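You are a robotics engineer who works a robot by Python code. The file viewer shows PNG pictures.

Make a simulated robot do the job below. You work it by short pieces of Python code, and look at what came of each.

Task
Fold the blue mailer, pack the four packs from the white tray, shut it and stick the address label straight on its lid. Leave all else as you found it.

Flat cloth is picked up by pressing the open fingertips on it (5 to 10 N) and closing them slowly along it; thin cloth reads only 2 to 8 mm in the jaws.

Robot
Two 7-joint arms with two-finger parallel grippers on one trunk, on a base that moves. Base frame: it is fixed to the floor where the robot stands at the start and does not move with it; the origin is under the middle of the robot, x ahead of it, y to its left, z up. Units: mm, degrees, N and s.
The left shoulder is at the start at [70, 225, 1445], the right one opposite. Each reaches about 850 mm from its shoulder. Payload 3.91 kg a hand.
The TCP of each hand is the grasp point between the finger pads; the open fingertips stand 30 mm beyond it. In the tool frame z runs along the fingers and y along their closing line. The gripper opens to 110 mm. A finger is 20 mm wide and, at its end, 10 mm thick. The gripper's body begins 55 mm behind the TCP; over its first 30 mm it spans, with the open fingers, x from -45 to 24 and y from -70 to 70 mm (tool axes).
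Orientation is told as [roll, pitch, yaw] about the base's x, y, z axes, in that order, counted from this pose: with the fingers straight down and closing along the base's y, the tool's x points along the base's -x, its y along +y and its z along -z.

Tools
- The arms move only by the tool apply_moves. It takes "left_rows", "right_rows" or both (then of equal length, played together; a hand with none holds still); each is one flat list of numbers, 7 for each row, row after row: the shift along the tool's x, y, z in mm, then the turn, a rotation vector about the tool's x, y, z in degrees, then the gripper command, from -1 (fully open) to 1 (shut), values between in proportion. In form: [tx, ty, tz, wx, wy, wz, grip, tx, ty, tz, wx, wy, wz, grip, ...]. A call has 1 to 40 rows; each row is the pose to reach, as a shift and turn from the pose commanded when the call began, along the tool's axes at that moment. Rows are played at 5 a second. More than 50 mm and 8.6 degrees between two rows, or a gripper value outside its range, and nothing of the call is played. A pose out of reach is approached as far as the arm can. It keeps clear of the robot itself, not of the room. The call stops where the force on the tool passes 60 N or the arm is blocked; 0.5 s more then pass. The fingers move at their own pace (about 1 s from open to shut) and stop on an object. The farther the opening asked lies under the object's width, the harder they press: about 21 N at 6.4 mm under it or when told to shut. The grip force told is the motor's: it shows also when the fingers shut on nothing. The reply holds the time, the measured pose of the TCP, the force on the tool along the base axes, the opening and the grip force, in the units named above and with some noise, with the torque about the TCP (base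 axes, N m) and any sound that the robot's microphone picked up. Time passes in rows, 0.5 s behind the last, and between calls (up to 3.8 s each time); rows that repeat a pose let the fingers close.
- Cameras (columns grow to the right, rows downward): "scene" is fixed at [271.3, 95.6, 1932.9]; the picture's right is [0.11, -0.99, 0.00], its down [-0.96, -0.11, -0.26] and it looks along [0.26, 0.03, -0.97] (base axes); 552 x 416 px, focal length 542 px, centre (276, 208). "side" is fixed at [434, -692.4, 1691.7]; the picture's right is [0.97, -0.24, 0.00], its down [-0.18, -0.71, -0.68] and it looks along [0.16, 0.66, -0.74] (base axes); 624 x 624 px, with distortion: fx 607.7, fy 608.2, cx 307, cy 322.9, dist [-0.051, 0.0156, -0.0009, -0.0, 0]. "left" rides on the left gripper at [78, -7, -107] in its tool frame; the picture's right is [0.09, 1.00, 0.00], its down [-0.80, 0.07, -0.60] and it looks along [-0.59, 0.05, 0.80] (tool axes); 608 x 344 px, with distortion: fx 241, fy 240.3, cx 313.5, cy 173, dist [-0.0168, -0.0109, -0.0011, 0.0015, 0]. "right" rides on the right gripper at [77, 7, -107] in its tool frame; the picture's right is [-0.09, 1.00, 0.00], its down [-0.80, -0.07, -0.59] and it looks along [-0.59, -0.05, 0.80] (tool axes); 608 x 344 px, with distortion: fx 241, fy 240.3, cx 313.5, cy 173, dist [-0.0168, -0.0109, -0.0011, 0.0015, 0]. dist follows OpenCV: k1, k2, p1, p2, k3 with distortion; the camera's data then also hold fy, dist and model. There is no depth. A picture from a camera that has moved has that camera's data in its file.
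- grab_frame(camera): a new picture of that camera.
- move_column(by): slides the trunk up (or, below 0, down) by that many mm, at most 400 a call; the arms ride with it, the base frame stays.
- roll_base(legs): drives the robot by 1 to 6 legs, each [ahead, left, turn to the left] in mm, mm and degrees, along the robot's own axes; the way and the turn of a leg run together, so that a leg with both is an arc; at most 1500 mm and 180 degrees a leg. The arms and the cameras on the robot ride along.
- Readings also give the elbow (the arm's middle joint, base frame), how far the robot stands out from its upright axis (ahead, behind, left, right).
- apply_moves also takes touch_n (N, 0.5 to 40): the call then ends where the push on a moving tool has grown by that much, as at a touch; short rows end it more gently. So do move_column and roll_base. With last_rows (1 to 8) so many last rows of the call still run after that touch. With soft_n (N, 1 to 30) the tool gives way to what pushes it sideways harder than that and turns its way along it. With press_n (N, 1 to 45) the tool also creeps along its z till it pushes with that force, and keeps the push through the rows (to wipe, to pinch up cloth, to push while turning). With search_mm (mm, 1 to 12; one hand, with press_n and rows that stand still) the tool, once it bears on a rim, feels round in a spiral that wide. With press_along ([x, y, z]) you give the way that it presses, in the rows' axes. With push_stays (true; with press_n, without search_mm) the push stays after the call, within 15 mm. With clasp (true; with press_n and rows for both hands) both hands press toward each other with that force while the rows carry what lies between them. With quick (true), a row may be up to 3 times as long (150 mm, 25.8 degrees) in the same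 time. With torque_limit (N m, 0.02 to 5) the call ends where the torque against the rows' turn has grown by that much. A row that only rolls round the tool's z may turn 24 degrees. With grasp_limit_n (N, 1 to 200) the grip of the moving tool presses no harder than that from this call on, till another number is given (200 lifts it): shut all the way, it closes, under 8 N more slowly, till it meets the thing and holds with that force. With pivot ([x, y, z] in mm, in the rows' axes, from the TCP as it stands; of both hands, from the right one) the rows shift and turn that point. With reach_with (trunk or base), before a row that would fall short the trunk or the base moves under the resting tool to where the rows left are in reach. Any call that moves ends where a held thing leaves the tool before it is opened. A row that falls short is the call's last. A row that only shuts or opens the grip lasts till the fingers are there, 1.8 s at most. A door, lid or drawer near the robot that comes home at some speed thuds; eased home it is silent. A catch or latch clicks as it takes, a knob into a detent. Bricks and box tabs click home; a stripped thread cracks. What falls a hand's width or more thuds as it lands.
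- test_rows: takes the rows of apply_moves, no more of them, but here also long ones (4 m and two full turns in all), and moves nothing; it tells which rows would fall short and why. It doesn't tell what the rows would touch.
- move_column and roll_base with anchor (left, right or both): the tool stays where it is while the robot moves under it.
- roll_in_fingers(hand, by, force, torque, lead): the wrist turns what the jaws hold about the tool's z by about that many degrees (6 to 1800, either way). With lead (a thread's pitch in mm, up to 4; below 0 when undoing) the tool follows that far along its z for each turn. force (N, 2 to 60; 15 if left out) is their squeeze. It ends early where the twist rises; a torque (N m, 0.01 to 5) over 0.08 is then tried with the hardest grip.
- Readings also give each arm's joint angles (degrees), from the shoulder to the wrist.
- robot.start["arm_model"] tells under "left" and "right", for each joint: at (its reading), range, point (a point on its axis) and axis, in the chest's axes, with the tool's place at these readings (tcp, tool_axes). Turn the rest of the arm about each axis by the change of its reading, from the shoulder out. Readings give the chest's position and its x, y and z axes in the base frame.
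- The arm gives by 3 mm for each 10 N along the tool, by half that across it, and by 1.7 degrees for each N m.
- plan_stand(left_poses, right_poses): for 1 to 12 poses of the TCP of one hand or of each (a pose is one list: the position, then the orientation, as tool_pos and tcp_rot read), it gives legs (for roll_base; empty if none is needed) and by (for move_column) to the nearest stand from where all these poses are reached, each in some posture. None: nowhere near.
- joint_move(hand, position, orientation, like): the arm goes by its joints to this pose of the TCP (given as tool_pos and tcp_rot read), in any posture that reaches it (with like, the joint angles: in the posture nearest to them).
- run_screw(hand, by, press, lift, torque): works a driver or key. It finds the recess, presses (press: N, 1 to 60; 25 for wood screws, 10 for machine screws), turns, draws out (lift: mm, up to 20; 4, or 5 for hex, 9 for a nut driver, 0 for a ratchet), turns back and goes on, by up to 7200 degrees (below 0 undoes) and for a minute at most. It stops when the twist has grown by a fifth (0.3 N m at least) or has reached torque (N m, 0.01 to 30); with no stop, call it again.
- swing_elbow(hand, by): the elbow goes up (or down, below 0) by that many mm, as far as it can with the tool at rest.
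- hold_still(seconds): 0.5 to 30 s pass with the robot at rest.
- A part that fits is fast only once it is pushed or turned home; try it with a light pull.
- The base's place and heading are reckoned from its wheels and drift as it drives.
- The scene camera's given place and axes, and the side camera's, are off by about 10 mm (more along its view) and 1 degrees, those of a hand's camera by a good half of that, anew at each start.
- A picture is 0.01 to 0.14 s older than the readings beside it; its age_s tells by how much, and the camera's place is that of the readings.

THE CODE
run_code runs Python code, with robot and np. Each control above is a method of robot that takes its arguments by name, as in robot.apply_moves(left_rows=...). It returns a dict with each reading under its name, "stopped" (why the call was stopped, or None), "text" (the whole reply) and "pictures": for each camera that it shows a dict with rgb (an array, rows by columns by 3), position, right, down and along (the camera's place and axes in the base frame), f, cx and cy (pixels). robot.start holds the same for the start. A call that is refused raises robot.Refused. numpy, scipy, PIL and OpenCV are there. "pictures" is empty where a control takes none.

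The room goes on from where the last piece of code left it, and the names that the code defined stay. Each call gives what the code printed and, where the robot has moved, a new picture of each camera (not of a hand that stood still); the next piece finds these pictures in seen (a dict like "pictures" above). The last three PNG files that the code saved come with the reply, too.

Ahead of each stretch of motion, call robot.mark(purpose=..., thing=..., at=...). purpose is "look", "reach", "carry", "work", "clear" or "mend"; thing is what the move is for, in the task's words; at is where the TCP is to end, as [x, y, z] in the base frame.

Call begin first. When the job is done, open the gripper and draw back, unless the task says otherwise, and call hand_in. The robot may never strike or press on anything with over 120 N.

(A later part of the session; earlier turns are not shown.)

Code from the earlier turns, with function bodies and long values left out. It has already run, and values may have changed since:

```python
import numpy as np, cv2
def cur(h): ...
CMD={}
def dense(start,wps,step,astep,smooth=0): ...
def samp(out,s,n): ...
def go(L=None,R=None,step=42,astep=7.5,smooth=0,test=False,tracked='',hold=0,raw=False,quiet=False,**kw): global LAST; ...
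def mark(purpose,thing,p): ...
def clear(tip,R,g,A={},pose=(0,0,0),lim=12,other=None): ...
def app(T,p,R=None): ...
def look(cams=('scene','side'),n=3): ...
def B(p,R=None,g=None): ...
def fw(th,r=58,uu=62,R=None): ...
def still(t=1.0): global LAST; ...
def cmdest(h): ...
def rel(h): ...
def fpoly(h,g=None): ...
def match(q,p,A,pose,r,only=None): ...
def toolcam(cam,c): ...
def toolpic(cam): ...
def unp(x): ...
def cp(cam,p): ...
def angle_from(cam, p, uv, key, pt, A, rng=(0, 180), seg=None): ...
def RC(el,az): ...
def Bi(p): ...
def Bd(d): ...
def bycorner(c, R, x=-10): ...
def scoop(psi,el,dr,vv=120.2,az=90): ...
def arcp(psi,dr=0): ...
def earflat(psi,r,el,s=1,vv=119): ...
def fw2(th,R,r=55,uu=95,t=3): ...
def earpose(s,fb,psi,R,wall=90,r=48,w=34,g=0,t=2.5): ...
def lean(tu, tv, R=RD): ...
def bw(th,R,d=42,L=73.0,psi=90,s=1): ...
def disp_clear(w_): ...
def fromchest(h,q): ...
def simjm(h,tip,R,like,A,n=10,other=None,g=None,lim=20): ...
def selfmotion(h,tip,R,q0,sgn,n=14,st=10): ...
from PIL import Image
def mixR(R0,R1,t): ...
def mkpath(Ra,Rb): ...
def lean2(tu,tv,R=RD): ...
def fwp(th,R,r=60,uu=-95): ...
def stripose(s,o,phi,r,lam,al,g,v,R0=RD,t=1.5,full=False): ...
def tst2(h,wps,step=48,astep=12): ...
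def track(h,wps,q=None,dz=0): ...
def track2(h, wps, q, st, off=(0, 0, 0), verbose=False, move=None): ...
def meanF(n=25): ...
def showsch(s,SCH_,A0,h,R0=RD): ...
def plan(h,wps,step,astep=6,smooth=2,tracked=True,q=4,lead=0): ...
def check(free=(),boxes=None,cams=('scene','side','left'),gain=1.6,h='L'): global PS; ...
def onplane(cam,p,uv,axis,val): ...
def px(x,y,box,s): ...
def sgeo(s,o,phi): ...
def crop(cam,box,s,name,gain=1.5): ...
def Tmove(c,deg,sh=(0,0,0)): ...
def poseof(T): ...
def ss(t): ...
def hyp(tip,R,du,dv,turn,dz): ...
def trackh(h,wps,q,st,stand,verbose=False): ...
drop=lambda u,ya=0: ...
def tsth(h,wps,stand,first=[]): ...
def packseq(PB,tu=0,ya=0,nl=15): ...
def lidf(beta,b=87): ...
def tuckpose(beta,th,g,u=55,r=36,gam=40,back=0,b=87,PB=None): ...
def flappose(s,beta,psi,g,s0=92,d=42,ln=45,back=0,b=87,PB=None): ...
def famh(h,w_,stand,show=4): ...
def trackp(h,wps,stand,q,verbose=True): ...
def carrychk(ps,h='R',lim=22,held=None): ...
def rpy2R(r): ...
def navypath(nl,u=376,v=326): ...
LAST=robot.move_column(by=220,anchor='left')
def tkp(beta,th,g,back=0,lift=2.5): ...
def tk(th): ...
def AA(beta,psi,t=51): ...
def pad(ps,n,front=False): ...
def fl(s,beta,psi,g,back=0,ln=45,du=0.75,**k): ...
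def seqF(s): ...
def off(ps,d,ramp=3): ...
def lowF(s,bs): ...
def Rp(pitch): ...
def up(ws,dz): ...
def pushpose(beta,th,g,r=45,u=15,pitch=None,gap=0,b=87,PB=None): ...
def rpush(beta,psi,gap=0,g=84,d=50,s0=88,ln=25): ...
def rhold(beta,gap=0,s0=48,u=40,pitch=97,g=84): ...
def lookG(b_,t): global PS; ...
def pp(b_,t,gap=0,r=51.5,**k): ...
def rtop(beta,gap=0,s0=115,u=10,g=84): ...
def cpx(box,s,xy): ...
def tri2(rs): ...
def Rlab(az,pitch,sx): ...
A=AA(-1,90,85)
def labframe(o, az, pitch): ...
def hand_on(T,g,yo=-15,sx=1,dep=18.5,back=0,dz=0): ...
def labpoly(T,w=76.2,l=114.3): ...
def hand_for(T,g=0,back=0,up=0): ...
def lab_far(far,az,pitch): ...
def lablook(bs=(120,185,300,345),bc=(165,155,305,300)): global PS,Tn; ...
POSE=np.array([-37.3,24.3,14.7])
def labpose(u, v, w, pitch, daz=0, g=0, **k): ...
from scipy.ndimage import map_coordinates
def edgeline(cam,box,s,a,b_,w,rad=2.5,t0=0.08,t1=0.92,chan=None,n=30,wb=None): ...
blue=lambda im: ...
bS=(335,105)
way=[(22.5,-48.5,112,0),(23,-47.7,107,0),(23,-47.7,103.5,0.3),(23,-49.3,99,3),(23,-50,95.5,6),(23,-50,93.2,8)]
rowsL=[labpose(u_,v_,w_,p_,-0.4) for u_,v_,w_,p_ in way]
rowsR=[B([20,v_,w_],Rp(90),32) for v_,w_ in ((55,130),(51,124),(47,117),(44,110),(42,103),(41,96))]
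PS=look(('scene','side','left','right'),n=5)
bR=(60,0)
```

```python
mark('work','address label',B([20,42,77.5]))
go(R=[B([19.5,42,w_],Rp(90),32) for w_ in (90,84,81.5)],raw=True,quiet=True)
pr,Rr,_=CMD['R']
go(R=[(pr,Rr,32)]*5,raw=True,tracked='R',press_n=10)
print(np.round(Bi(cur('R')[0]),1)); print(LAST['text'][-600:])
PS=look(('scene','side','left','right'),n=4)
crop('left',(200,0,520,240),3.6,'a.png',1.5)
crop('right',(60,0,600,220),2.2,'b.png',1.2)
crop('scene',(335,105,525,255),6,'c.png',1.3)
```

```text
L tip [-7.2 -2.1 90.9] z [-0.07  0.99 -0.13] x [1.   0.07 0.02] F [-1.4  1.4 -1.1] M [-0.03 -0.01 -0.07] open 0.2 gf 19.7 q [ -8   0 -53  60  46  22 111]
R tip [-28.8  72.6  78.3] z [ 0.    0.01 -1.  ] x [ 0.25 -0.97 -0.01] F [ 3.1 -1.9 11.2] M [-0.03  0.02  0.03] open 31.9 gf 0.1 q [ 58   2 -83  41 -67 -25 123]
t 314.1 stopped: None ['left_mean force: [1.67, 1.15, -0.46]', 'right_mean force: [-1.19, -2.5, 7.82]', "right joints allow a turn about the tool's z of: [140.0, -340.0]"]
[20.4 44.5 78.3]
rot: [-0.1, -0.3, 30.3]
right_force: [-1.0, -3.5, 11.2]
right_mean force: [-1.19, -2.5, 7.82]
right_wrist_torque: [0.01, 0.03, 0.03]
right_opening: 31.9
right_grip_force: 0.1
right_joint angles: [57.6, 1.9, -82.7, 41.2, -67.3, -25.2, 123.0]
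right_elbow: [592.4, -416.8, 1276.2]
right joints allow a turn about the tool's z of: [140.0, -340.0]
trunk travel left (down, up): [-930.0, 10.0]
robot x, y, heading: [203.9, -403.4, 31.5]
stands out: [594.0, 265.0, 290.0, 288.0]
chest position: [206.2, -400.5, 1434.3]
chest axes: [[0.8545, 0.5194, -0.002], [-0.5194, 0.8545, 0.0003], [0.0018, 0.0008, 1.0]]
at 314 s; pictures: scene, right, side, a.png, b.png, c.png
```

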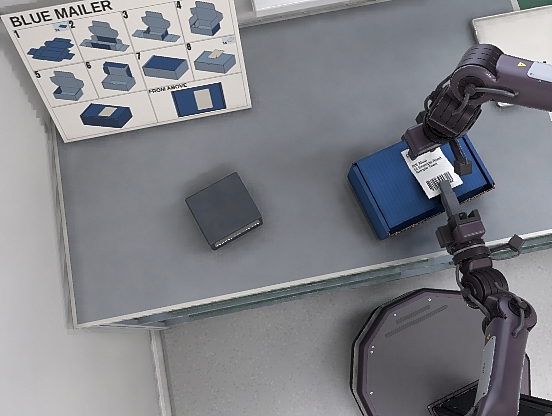

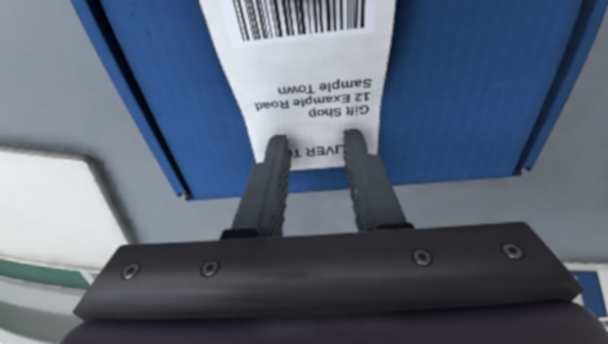

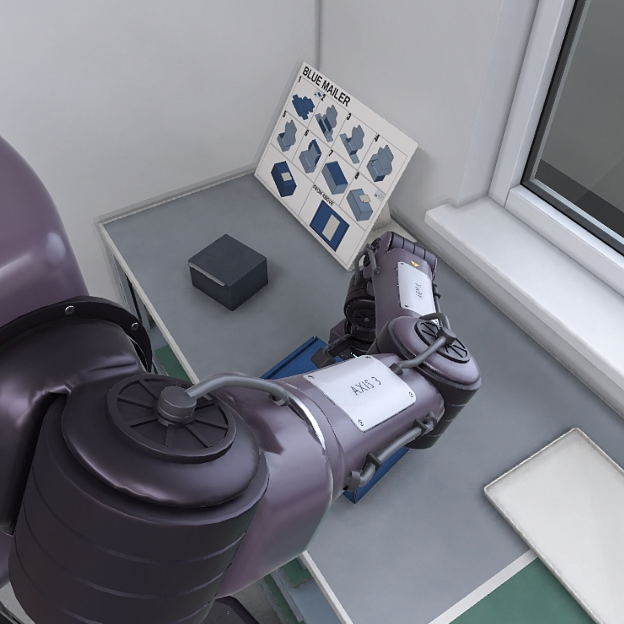

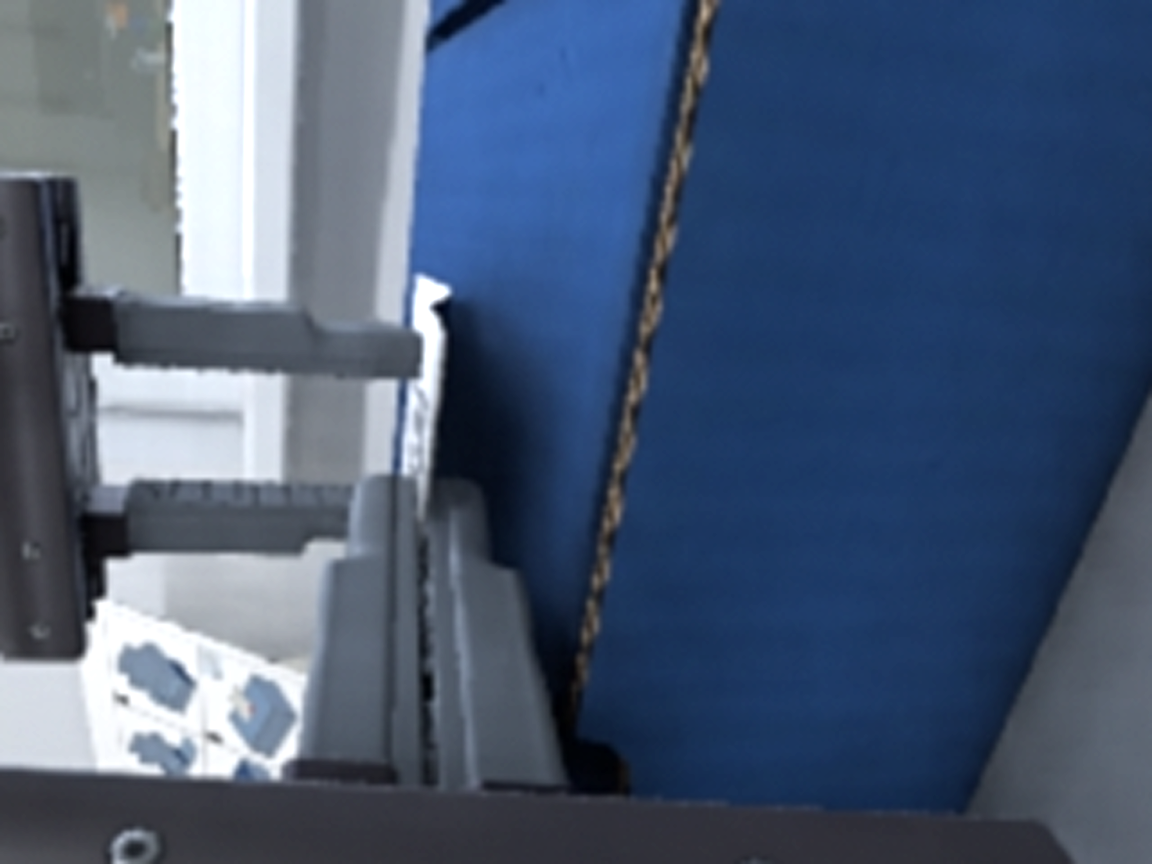

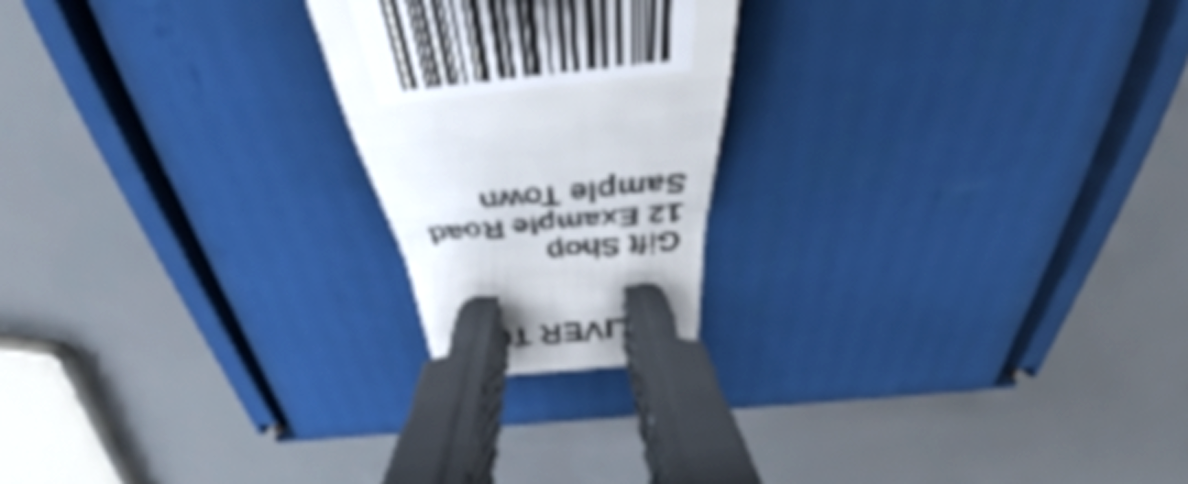

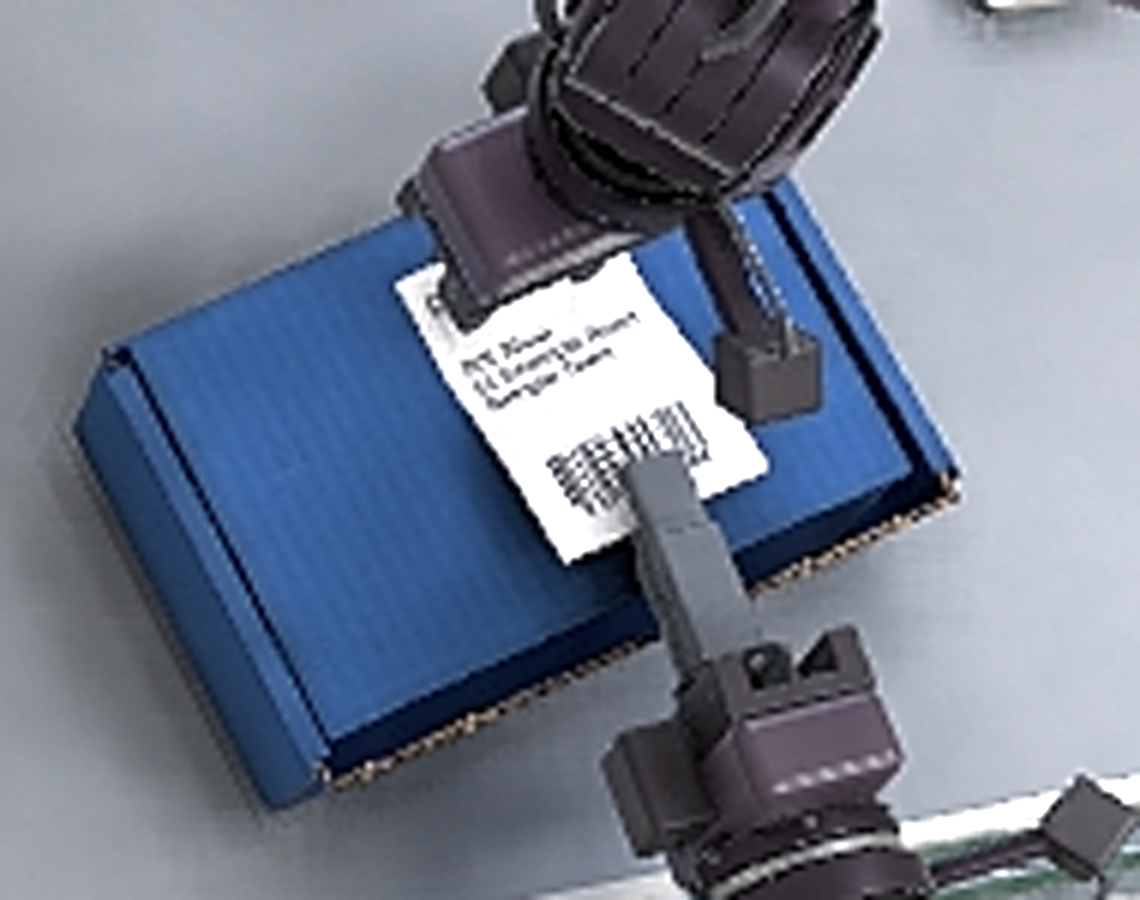

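```python
pl,Rl=cur('L'); upv=np.array([0,0,1.]); zb=Rl[:,2]
rows=[(pl+upv*0.5,Rl,8),(pl+upv*1.5,Rl,8),(pl+upv*2.5,Rl,8)]+[(pl+upv*k2-zb*k,Rl,8) for k,k2 in ((6,2.5),(18,2),(36,2),(60,4),(80,8))]
go(L=rows,raw=True,test=True)
mark('clear','address label',rows[-1][0])
go(L=rows,raw=True)
PS=look(('scene','side','left','right'),n=4)
crop('left',(200,0,520,240),3.6,'a.png',1.5)
crop('right',(60,0,600,220),2.2,'b.png',1.2)
crop('scene',(335,105,525,255),6,'c.png',1.3)
```

```text
rows 8 every row is in reach
L tip [ -0.3 -81.1 111.1] z [-0.07  0.99 -0.13] x [1.   0.07 0.02] F [ 0.3 -0.1  0.1] M [0.04 0.01 0.04] open 8.4 gf 0.1 q [-18   7 -57  72  52  23 109]
R tip [-29.1  73.   78.2] z [-0.    0.01 -1.  ] x [ 0.25 -0.97 -0.01] F [1.9 0.2 8.8] M [0.05 0.02 0.01] open 31.9 gf 0.0 q [ 58   2 -83  41 -67 -25 123]
t 316.7 stopped: None ["left joints allow a turn about the tool's z of: [300.0, -90.0]"]
at 317 s; pictures: scene, left, side, a.png, b.png, c.png
```

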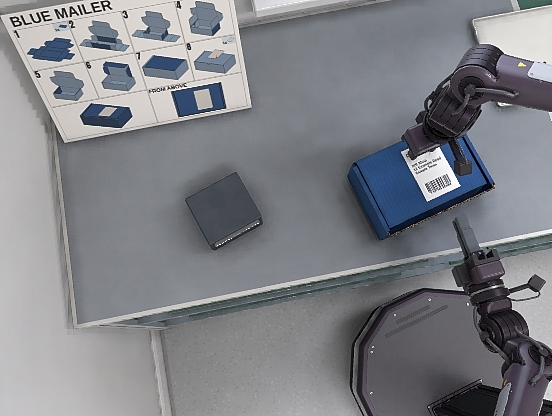

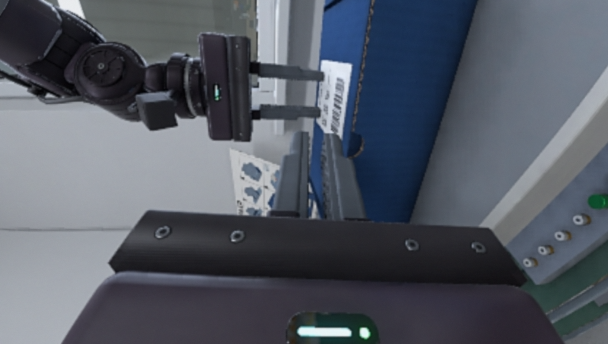

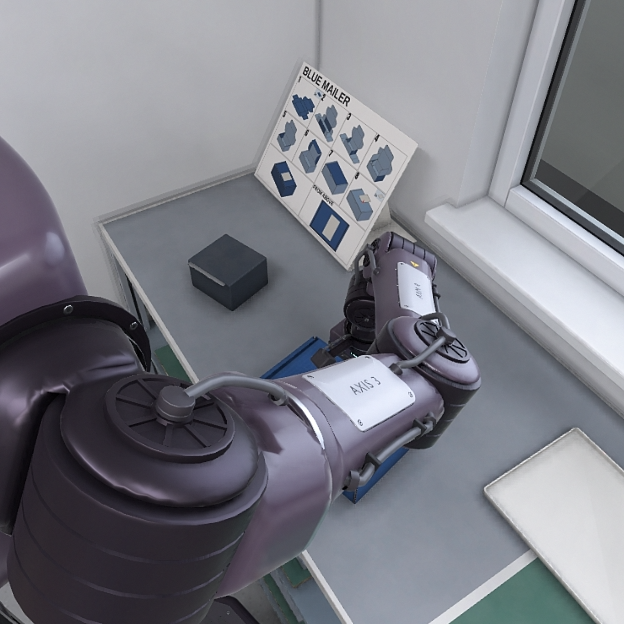

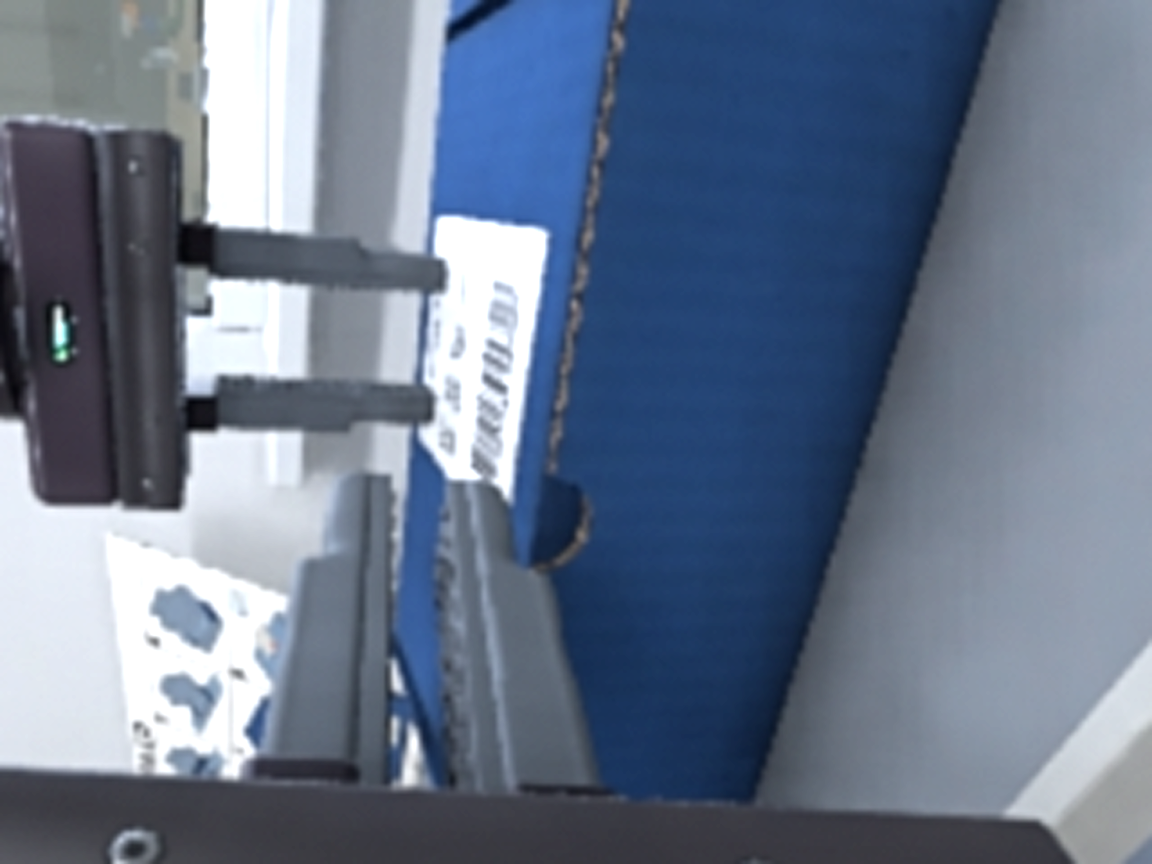

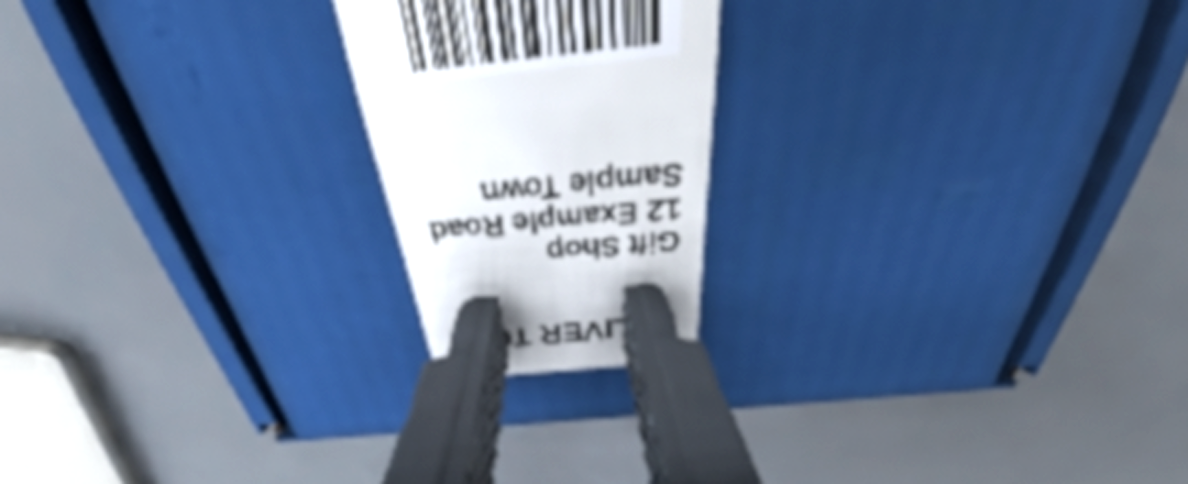

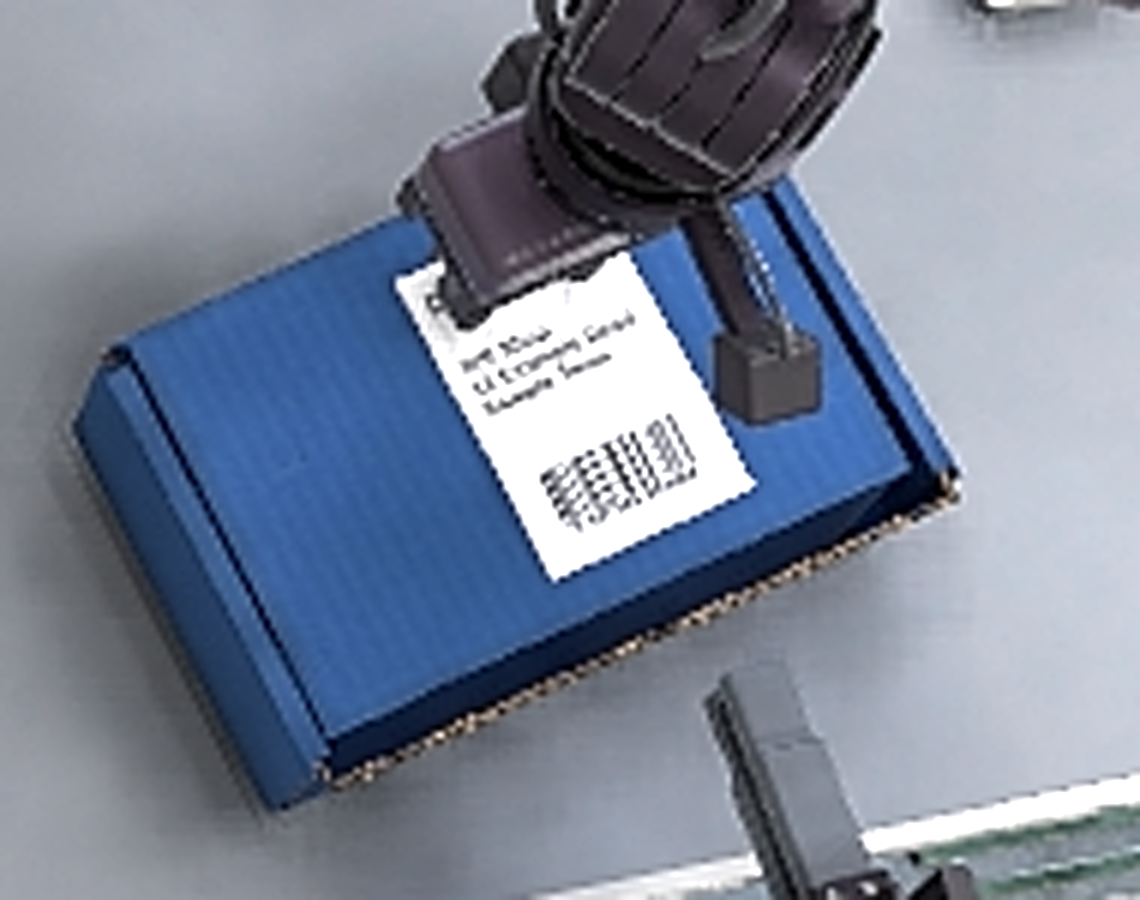

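```python
pl,Rl=cur('L')
finL=(B([-70,-150,150]),Rl,100)
d=dense((pl,Rl,8),[finL],26,6,0); psL=[(p,R,100) for p,R,g in samp(*d,5)]
def hop(v0,v1,wsurf,off=2.7):
    return [B([20,v_,w_+off],Rp(90),32) for v_,w_ in ((v0,wsurf+7),(v0*0.7+v1*0.3,wsurf+11),(v0*0.15+v1*0.85,wsurf+10),(v1,wsurf+6),(v1,wsurf+3))]
go(L=psL,R=hop(44,4,77),raw=True,test=True)
mark('work','address label',B([20,4,76.5]))
go(L=psL,R=hop(44,4,77),raw=True,quiet=True); print(np.round(Bi(cur('R')[0]),1),LAST['right_force'],LAST['stopped'])
pr,Rr,_=CMD['R']
go(R=[(pr,Rr,32)]*5,raw=True,tracked='R',press_n=10); print(np.round(Bi(cur('R')[0]),1))
mark('work','address label',B([20,-35,75]))
go(R=hop(4,-35,75.7),raw=True,quiet=True); print(np.round(Bi(cur('R')[0]),1),LAST['right_force'],LAST['stopped'])
pr,Rr,_=CMD['R']
go(R=[(pr,Rr,32)]*5,raw=True,tracked='R',press_n=10); print(np.round(Bi(cur('R')[0]),1))
PS=look(('scene','side','left','right'),n=4)
crop('left',(200,0,520,240),3.6,'a.png',1.5)
crop('right',(40,0,608,220),2.1,'b.png',1.2)
crop('scene',(335,105,525,255),6,'c.png',1.3)
```

```text
rows 5 every row is in reach
[18.4  1.1 79.2] [0.9, 0.0, 0.7] None
L tip [ -66.8 -139.2  148.5] z [-0.07  0.99 -0.13] x [1.   0.07 0.03] F [0.  0.7 0. ] M [0.01 0.01 0.  ] open 99.9 gf 0.0 q [-26  24 -58  92  54  20 110]
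R tip [-20.4  30.2  76.6] z [ 0. -0. -1.] x [ 0.26 -0.97  0.  ] F [ 2.3 -1.7 10.3] M [ 0.02  0.09 -0.03] open 32.3 gf 0.2 q [ 54   8 -82  55 -70 -30 130]
t 319.4 stopped: None ['left_mean force: [-0.05, 0.06, 0.14]', 'right_mean force: [-0.41, -1.6, 8.38]', "right joints allow a turn about the tool's z of: [150.0, -340.0]"]
[17.9  1.5 76.6]
[ 20.1 -35.5  77.5] [-0.2, 0.2, -0.5] None
L tip [ -67.8 -138.9  149.2] z [-0.07  0.99 -0.13] x [1.   0.07 0.03] F [1.4 0.1 0.1] M [-0.   -0.01  0.02] open 99.9 gf 0.1 q [-26  24 -58  92  54  20 110]
R tip [-9.2 -4.  74.6] z [ 0.  0. -1.] x [ 0.26 -0.97 -0.  ] F [ 2.4 -1.9 10.6] M [ 0.03 -0.02 -0.04] open 31.6 gf 0.0 q [ 51  12 -81  66 -71 -34 135]
t 321.9 stopped: None ['left_mean force: [0.02, -0.16, -0.1]', 'right_mean force: [-0.05, -2.13, 8.66]', "right joints allow a turn about the tool's z of: [170.0, -350.0]"]
[ 20.  -34.5  74.6]
at 322 s; pictures: scene, right, left, side, a.png, b.png, c.png
```

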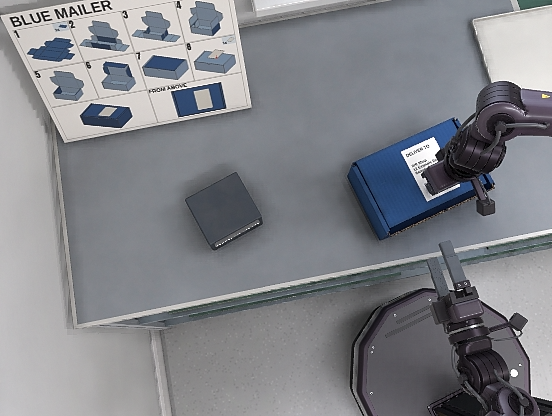

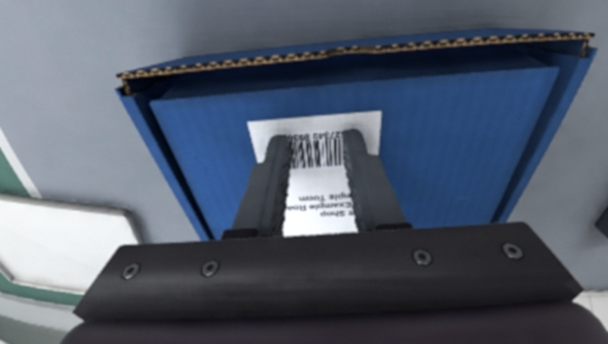

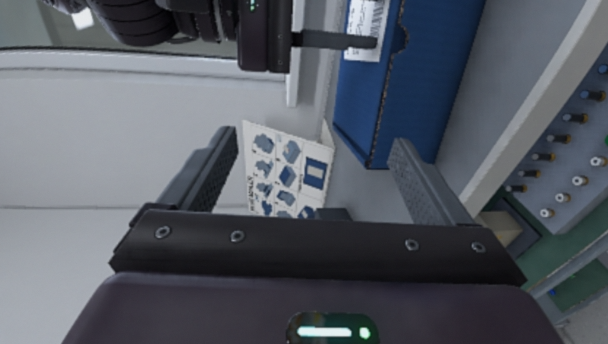

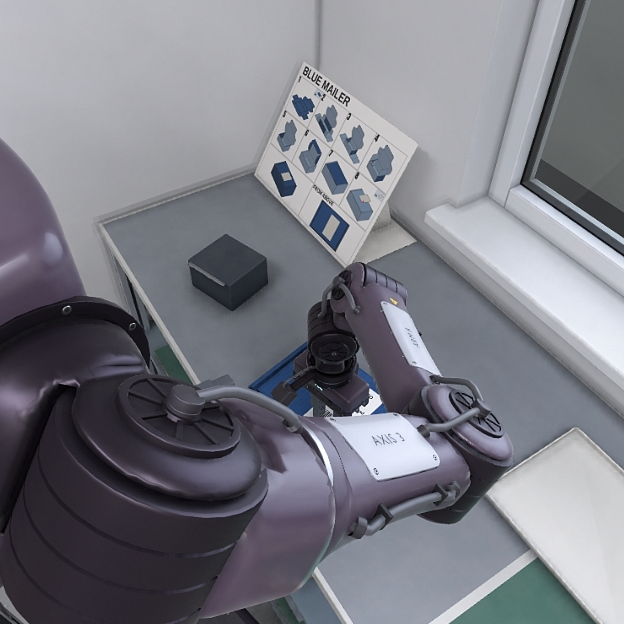

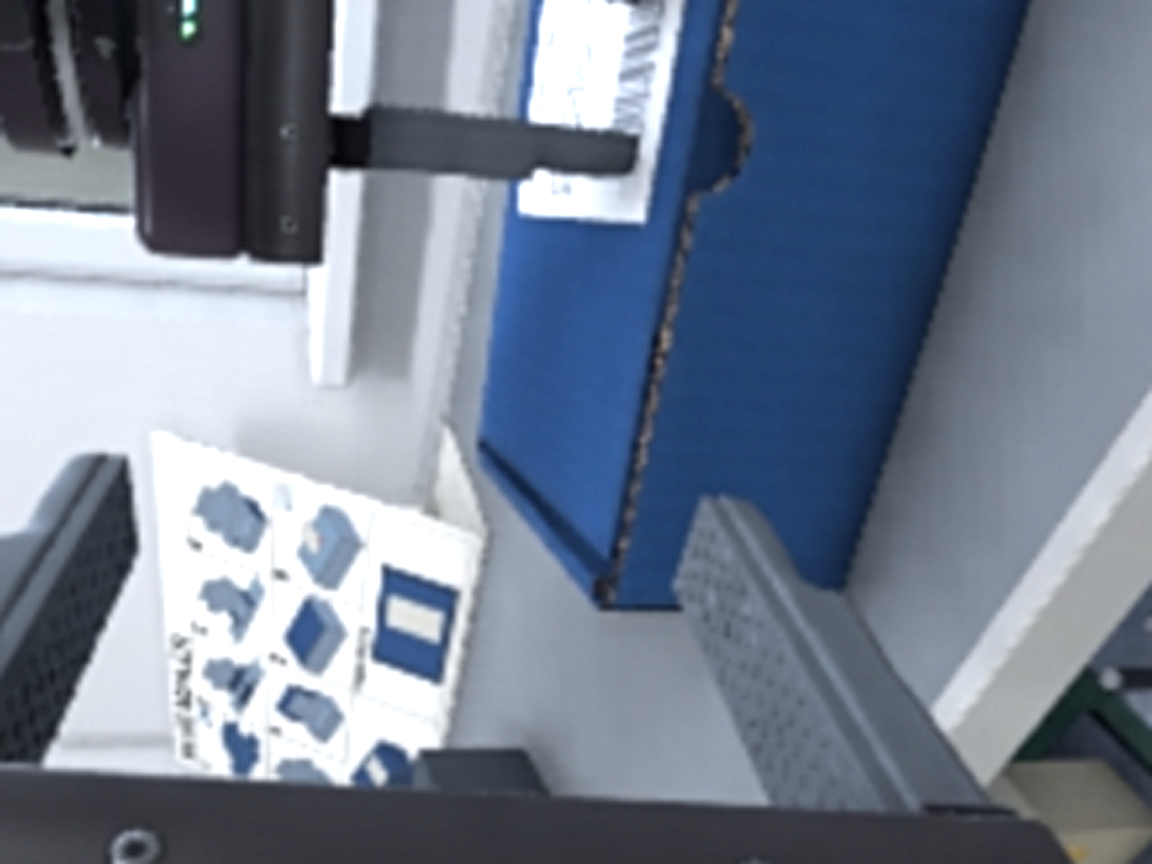

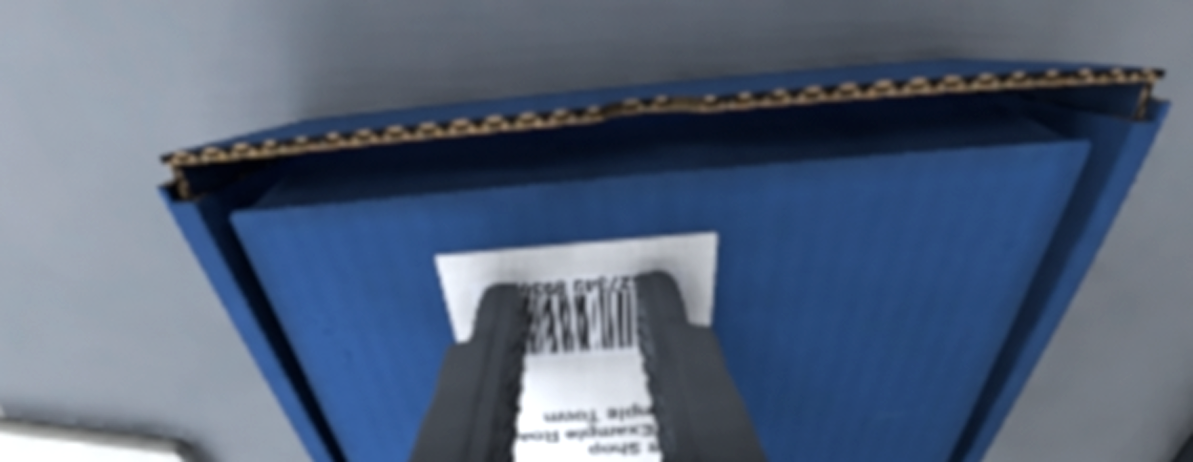

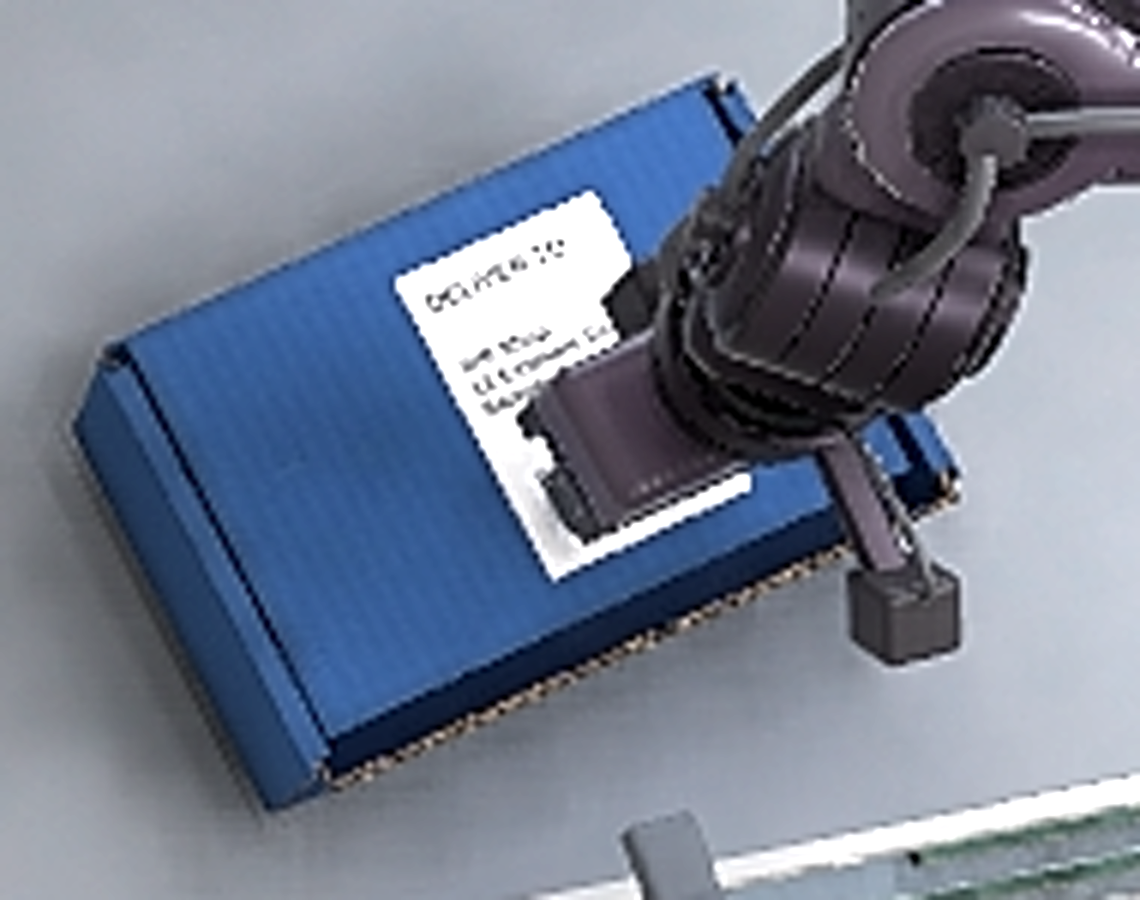

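```python
wR=[B([20,-35,102],Rp(90),32),B([70,-60,160],Rp(90),100),B([150,-95,200],Rp(90),100)]
d=dense((*cur('R'),32),wR,32,7,2); psR=samp(*d,int(np.ceil(d[1][-1]))); psR=[(p,R,32 if i<1 else 100) for i,(p,R,g) in enumerate(psR)]
go(R=psR,raw=True,test=True)
mark('clear','address label',wR[-1][0])
go(R=psR,raw=True)
PS=look(('scene','side','left','right'),n=5)
crop('scene',(335,105,525,255),6,'a.png',1.3)
crop('side',(220,310,450,520),5,'b.png',1.5)
crop('right',(200,0,608,260),2.9,'c.png',1.3)
```

```text
rows 7 every row is in reach
L tip [ -67.  -139.4  149.4] z [-0.07  0.99 -0.13] x [1.   0.07 0.03] F [ 1.2  0.4 -0.6] M [ 0.02 -0.03 -0.01] open 99.9 gf 0.0 q [-26  24 -58  92  54  20 110]
R tip [133.  -28.9 196.7] z [-0. -0. -1.] x [ 0.26 -0.97  0.  ] F [ 0.4 -0.2  0. ] M [ 0.02 -0.03 -0.04] open 99.7 gf 0.0 q [ 74  44 -99 111 -75 -18 156]
t 323.9 stopped: None ["right joints allow a turn about the tool's z of: [20.0, -340.0]"]
at 324 s; pictures: scene, right, side, a.png, b.png, c.png
```

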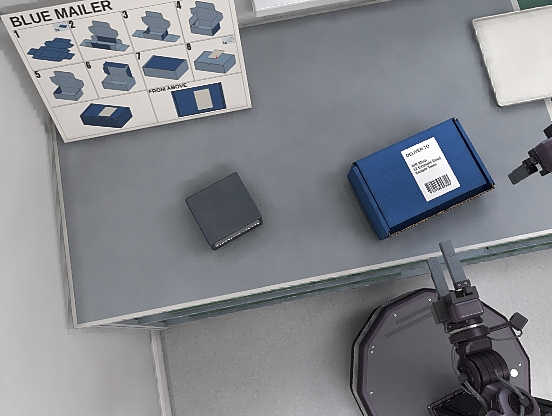

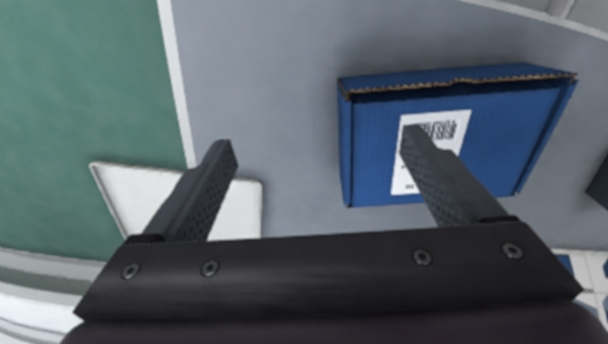

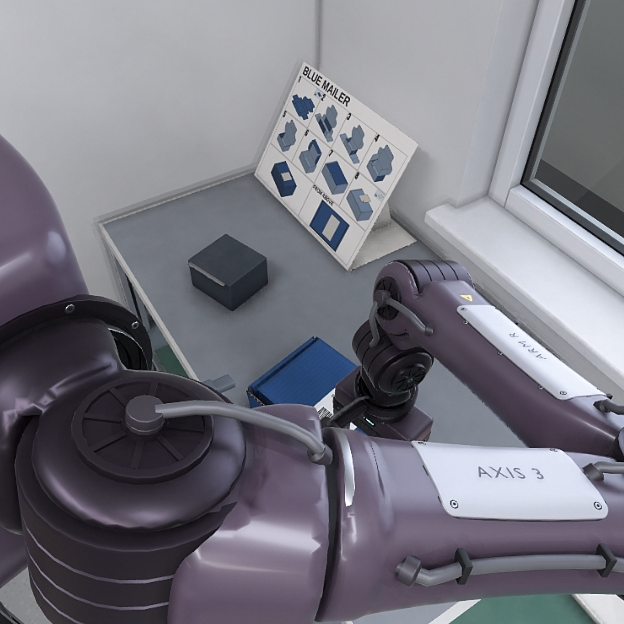

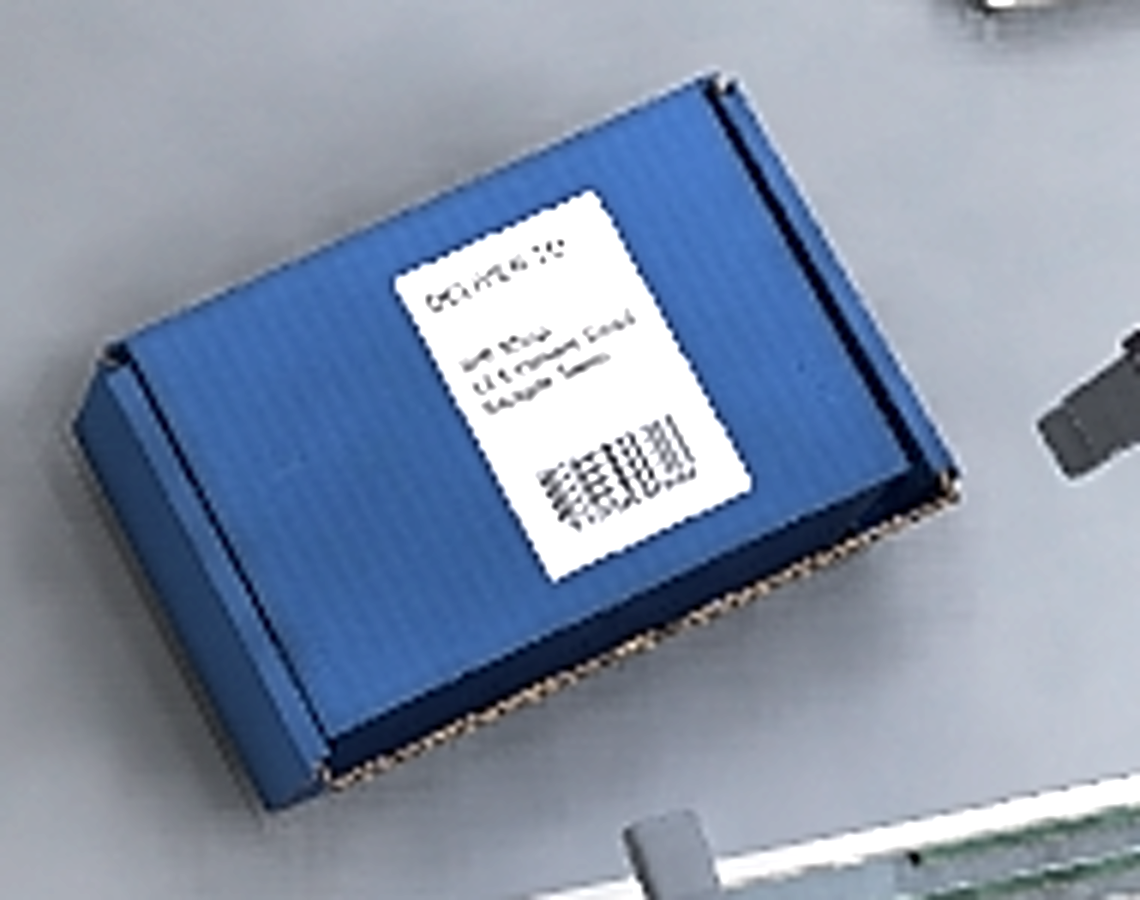

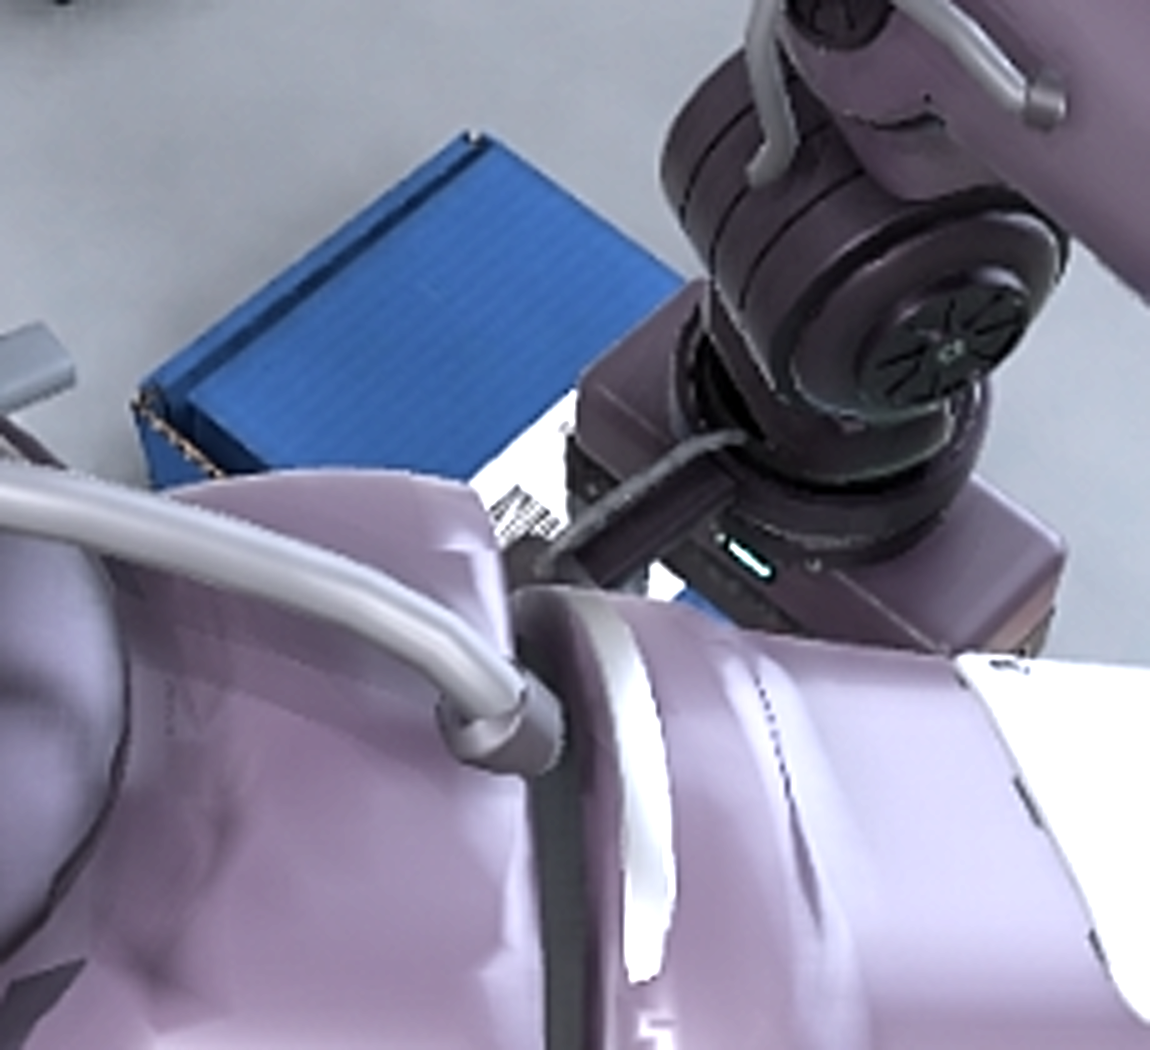

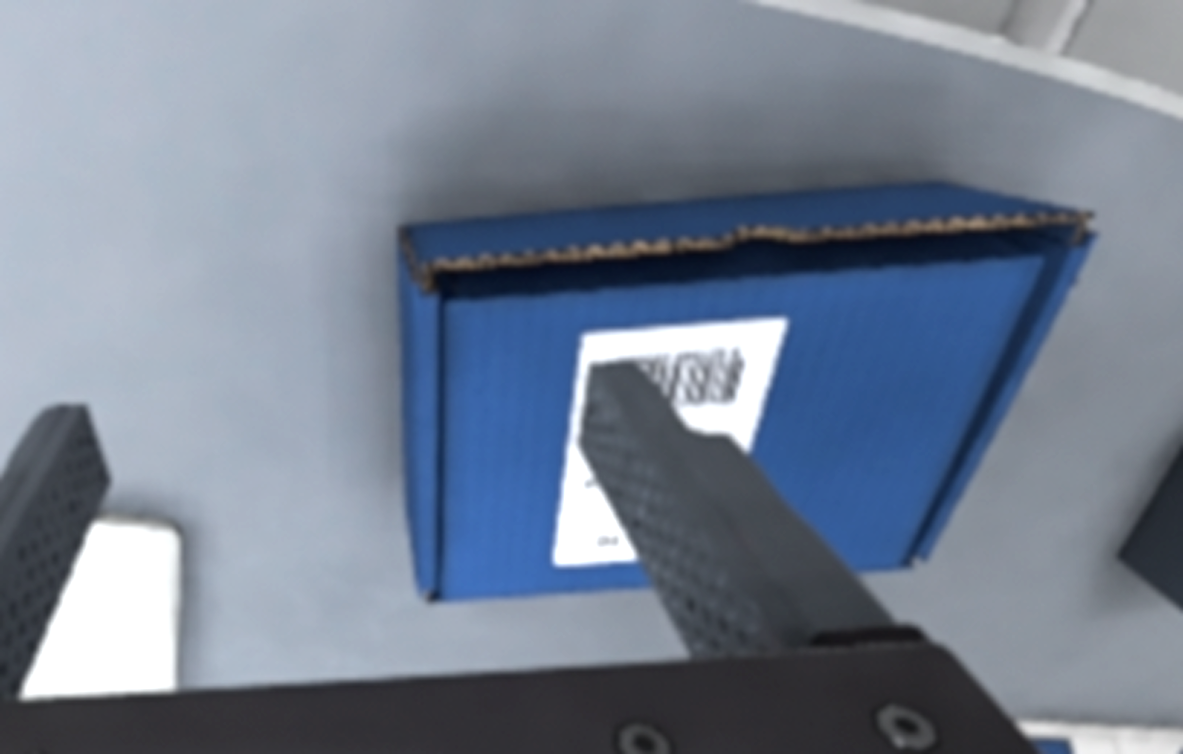

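```python
PSa=PS
LAST=robot.hold_still(seconds=2)
PS=look(('scene','side','left','right'),n=5)
print('change in the box region',np.abs(PS['scene']['rgb'][110:245,340:500].astype(float)-PSa['scene']['rgb'][110:245,340:500]).mean())
print('label L',edgeline('scene',bS,6,(394,278),(553,583),78,wb=74.5,rad=2),'R',edgeline('scene',bS,6,(594,188),(755,487),78,wb=74.5,rad=2))
print('label far',edgeline('scene',bS,6,(394,278),(594,188),78,rad=2),'near',edgeline('scene',bS,6,(553,583),(755,487),74.5,rad=2))
print('lid front',edgeline('scene',bS,6,(335,738),(910,468),74,rad=2),'hinge',edgeline('scene',bS,6,(125,345),(712,74),78.5,rad=2,chan=blue))
s0=robot.start['pictures']['scene']['rgb']
Image.fromarray(cv2.resize(np.hstack([s0,PS['scene']['rgb']]),None,fx=1.3,fy=1.3,interpolation=cv2.INTER_CUBIC)).save('a.png')
```

```text
change in the box region 1.0127777777777778
label L (array([-17.1,   4.1,  76.2]), -0.35) R (array([59.8,  4. , 76.2]), -0.52)
label far (array([22.3, 62.1, 78. ]), -0.41) near (array([ 21. , -52.8,  74.5]), -0.42)
lid front (array([  0.5, -68.9,  74. ]), -0.33) hinge (array([ 3.2, 82.1, 78.5]), -0.34)
at 326 s; pictures: scene, side, a.png
```

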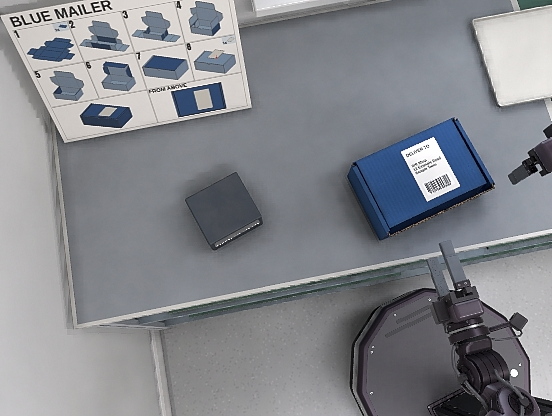

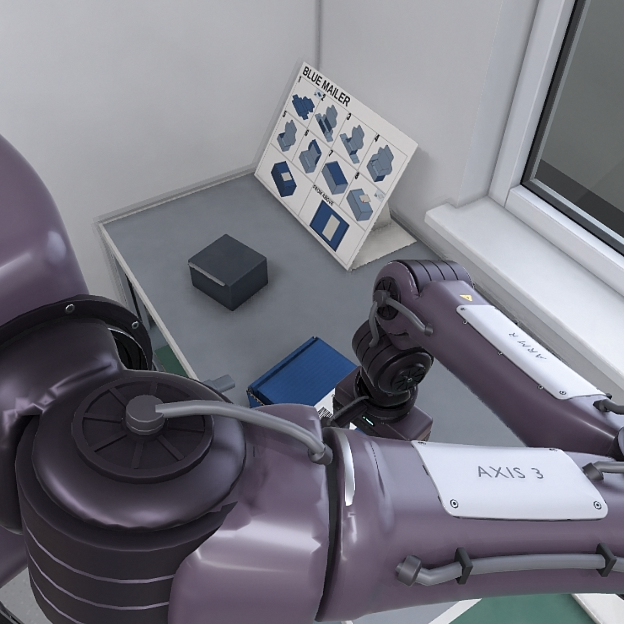

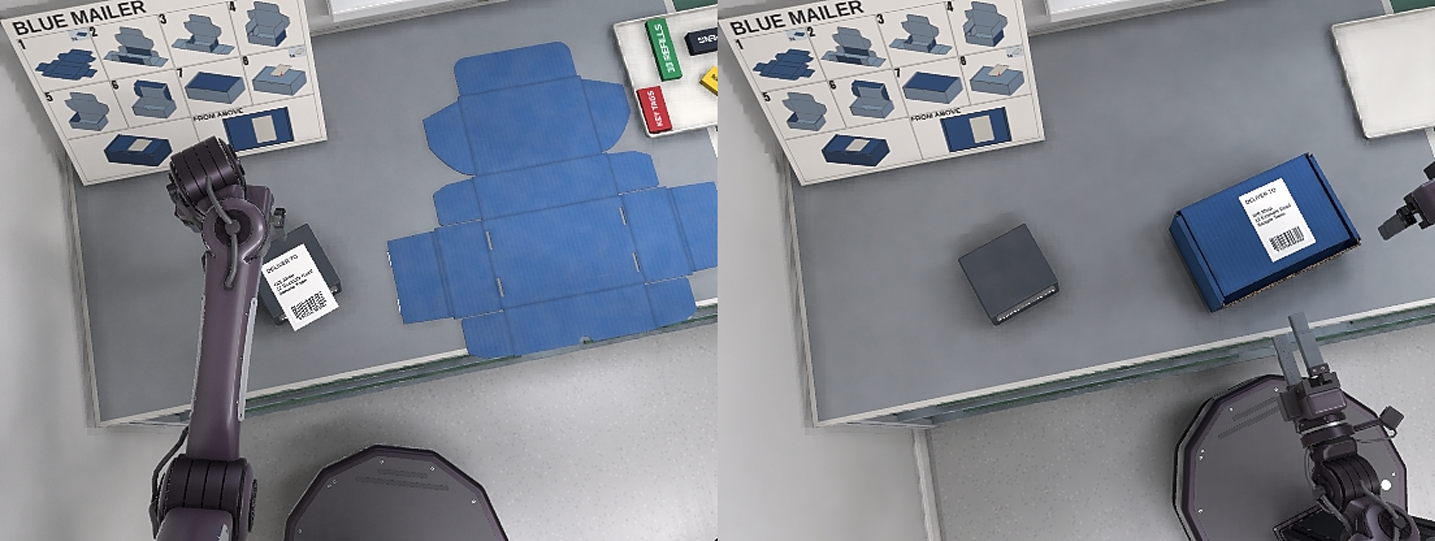

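Request:
hand_in()

```text
Handed in.
```

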